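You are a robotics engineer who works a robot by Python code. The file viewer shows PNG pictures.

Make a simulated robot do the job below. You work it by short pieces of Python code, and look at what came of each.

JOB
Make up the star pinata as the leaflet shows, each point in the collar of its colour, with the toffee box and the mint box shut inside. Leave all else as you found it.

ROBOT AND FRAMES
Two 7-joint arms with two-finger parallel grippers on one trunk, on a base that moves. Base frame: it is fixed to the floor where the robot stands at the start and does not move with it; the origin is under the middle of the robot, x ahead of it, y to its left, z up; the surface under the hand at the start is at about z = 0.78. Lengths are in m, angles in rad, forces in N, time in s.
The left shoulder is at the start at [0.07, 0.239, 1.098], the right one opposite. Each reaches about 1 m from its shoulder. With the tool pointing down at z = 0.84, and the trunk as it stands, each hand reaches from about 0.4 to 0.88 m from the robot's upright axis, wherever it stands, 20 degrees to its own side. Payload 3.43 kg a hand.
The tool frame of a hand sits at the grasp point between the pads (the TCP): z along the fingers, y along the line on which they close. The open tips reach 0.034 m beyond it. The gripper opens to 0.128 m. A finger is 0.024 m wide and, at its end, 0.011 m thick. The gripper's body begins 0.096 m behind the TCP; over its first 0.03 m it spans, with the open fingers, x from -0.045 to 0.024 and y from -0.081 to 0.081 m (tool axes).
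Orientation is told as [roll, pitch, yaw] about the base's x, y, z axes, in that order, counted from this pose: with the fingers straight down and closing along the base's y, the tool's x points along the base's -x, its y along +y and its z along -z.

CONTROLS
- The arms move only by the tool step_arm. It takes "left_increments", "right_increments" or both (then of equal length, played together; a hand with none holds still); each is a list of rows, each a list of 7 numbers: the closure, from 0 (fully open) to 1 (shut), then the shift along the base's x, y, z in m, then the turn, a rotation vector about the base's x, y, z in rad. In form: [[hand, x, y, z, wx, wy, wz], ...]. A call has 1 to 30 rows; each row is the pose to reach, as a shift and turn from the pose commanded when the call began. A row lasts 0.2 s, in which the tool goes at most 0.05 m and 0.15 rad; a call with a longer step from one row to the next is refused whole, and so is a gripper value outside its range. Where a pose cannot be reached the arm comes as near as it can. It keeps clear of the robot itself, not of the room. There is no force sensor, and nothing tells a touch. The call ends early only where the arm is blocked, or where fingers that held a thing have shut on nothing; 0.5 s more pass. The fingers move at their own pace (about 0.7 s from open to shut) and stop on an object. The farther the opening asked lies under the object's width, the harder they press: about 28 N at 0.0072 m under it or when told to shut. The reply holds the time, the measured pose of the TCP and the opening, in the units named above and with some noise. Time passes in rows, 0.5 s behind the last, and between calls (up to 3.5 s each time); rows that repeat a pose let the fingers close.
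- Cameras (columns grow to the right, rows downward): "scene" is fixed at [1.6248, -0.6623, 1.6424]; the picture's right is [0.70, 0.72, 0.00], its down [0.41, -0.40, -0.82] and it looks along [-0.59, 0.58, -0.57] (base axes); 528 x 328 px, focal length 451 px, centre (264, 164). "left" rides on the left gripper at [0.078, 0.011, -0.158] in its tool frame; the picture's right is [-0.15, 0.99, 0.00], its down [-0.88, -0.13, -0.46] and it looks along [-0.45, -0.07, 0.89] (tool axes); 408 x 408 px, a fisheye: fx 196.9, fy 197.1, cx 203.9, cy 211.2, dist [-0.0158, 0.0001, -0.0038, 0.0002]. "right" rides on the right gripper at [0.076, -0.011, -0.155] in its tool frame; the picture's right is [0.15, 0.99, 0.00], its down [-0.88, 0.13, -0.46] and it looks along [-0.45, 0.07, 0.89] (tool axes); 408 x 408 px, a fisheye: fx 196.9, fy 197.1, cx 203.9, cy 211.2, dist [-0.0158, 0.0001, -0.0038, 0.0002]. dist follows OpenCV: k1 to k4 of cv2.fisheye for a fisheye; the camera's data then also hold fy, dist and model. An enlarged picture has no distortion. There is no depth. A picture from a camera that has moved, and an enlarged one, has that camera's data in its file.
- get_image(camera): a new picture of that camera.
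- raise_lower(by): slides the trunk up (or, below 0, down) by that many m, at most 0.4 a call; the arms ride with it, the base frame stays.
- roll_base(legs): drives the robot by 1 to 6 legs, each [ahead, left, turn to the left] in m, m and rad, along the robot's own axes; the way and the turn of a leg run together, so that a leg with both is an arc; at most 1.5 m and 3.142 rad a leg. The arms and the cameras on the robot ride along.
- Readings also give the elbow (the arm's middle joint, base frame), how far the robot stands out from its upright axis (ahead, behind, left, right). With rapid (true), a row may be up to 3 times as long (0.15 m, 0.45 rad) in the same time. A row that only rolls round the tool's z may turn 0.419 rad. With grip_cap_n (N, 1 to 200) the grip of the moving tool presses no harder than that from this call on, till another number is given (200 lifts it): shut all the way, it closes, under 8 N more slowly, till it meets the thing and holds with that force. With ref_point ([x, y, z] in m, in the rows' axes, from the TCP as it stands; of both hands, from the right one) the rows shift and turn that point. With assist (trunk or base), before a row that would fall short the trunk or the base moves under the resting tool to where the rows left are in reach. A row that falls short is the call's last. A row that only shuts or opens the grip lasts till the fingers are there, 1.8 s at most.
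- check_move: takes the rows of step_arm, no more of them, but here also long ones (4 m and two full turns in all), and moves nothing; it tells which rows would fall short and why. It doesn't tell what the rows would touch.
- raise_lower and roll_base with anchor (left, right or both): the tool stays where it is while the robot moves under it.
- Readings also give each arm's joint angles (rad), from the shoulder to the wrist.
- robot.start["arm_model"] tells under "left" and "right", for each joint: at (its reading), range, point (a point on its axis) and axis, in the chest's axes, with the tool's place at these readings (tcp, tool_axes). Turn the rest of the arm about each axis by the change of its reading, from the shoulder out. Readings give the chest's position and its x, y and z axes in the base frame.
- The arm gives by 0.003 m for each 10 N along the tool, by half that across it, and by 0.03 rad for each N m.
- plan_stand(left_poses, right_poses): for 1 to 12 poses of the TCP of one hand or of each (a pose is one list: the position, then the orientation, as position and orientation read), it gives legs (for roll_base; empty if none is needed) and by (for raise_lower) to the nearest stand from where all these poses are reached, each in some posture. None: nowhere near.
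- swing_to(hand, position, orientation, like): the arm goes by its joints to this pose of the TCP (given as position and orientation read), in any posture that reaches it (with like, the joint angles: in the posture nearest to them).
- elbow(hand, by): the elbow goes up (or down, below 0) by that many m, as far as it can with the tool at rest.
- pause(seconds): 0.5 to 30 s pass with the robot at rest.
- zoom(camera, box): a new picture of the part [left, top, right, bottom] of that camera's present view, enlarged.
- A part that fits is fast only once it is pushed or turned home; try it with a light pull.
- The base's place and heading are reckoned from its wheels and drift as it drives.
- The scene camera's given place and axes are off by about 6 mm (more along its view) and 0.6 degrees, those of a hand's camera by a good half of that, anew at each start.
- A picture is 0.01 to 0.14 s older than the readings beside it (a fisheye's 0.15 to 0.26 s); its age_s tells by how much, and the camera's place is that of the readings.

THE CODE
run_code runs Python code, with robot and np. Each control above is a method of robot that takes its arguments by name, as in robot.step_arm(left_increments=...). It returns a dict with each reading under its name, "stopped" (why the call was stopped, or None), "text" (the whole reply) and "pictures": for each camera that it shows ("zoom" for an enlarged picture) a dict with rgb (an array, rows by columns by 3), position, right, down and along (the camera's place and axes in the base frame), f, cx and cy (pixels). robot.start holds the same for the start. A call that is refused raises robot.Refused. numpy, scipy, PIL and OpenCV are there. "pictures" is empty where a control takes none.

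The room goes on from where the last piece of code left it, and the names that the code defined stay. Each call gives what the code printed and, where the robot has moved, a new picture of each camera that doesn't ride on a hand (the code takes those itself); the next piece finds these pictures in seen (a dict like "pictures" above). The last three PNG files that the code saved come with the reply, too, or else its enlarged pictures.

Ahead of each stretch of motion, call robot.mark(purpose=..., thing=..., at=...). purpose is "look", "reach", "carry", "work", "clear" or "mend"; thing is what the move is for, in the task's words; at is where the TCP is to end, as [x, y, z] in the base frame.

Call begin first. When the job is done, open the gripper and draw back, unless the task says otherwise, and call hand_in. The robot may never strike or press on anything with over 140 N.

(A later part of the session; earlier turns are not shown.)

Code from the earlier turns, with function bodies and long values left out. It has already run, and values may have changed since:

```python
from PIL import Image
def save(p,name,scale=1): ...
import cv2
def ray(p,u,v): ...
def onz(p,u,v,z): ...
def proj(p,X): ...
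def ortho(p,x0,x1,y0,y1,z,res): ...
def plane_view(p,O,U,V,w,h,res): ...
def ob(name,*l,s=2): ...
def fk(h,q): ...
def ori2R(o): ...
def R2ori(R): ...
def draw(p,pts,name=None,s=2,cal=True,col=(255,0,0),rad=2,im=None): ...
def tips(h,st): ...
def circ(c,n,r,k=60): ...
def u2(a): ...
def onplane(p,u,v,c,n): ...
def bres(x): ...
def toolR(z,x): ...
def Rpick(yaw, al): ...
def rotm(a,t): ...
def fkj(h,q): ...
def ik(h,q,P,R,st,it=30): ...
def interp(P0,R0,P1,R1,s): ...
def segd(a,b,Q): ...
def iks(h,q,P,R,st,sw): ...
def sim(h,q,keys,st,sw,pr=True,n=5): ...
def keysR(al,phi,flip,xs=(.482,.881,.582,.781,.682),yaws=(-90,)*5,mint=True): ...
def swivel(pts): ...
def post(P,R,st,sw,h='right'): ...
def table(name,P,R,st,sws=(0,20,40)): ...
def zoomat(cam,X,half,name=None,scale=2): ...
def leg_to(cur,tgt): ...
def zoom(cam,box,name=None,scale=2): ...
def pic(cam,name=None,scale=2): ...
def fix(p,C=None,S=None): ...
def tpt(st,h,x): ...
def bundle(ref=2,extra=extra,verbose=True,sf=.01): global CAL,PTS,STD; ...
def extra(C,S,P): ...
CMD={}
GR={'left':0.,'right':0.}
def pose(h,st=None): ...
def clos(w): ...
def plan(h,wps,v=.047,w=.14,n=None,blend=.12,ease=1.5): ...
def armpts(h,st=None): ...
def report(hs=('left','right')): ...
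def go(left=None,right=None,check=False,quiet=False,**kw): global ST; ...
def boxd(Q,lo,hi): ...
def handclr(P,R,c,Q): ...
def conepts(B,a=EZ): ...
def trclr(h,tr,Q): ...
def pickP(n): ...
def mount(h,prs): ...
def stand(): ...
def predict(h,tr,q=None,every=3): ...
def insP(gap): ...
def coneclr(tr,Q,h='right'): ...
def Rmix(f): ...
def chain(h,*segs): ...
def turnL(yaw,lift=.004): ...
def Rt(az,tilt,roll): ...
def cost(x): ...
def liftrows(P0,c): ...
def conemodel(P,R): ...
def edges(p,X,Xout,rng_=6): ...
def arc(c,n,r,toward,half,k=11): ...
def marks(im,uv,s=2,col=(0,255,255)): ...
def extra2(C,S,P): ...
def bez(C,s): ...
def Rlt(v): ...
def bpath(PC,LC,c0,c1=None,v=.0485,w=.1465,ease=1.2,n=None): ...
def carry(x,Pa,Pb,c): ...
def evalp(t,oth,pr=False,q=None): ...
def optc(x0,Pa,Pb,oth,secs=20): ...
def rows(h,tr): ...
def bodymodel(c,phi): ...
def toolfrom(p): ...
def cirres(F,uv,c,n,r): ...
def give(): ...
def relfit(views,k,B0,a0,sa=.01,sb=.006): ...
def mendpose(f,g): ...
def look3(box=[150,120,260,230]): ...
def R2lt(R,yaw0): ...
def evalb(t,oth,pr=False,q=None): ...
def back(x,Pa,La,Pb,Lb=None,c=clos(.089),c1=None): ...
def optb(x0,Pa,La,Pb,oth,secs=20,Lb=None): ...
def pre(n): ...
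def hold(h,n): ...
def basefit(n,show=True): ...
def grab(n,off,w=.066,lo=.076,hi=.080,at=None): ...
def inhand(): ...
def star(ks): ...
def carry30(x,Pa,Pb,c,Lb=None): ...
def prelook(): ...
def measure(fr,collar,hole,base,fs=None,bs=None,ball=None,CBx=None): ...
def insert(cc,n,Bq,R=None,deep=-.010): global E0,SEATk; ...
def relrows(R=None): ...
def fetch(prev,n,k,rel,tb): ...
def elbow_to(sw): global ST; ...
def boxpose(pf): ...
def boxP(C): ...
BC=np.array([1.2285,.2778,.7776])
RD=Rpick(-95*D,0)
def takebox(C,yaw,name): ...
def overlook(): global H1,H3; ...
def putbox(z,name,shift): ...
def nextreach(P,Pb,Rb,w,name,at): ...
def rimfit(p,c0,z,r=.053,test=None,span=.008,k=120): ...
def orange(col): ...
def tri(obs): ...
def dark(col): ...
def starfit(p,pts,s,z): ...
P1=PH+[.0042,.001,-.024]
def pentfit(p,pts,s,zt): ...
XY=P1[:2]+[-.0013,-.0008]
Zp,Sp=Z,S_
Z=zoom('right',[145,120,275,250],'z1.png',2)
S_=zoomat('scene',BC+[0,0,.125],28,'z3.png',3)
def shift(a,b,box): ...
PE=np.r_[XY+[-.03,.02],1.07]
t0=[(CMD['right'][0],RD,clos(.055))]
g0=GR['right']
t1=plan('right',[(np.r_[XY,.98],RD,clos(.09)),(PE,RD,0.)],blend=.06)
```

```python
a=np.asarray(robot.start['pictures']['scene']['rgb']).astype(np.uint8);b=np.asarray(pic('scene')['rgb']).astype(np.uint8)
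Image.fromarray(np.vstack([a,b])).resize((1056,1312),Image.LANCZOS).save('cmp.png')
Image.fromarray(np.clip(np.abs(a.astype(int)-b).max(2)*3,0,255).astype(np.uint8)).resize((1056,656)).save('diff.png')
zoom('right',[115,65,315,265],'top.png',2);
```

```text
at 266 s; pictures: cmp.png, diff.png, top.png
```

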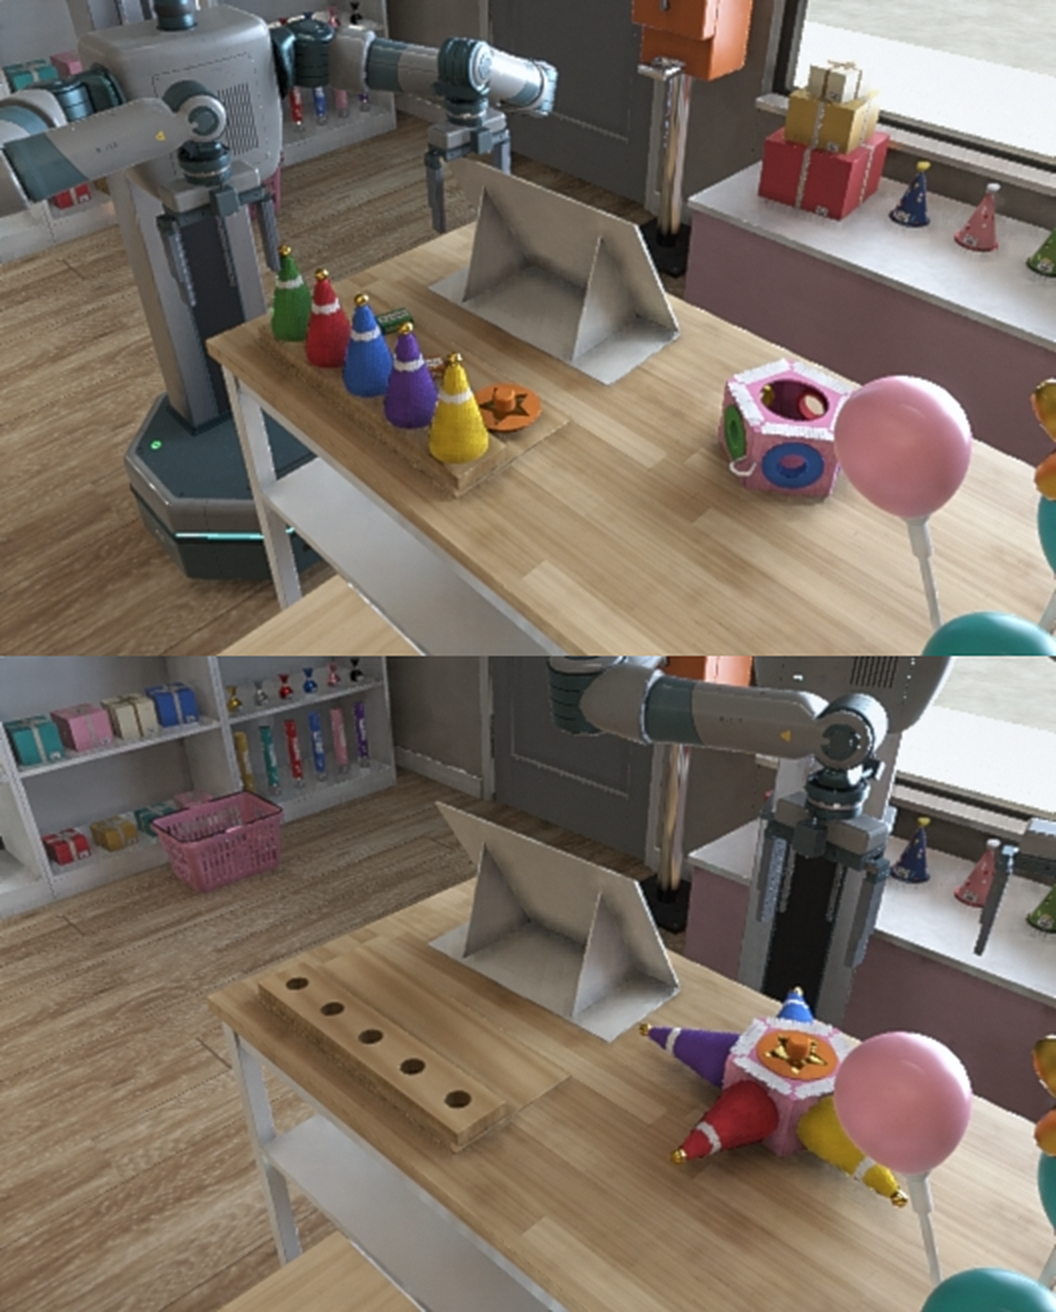

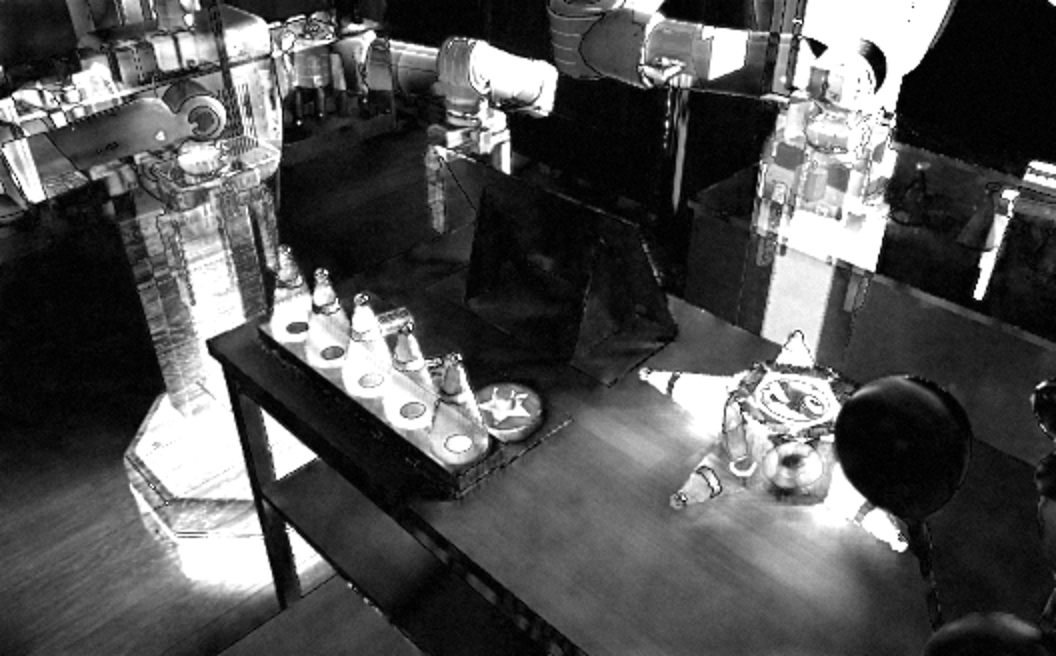

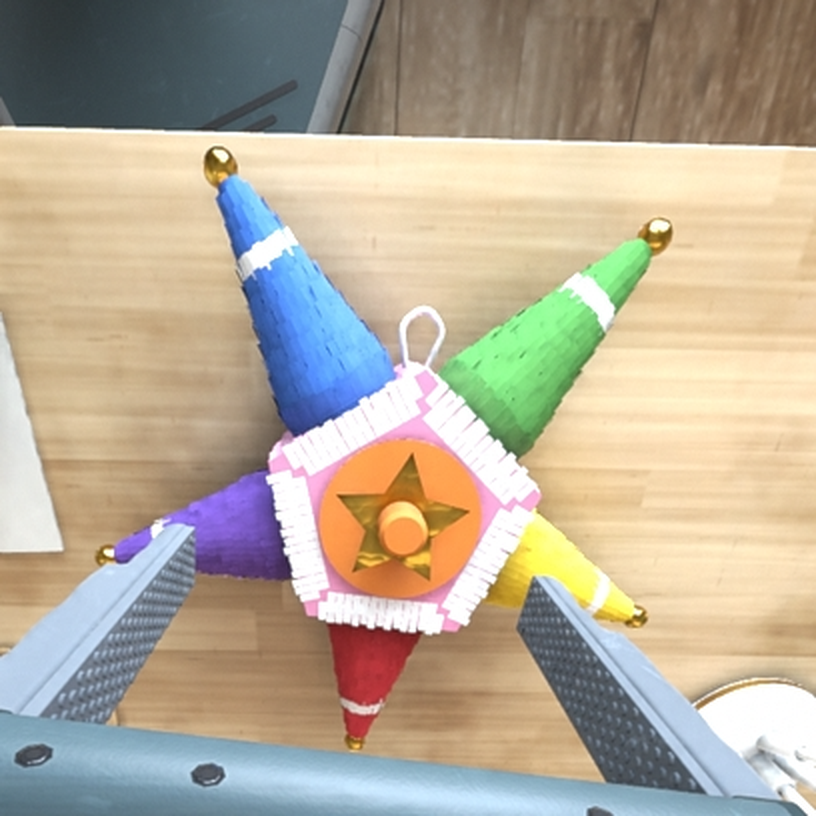

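Request:
hand_in()

```text
Handed in.
```

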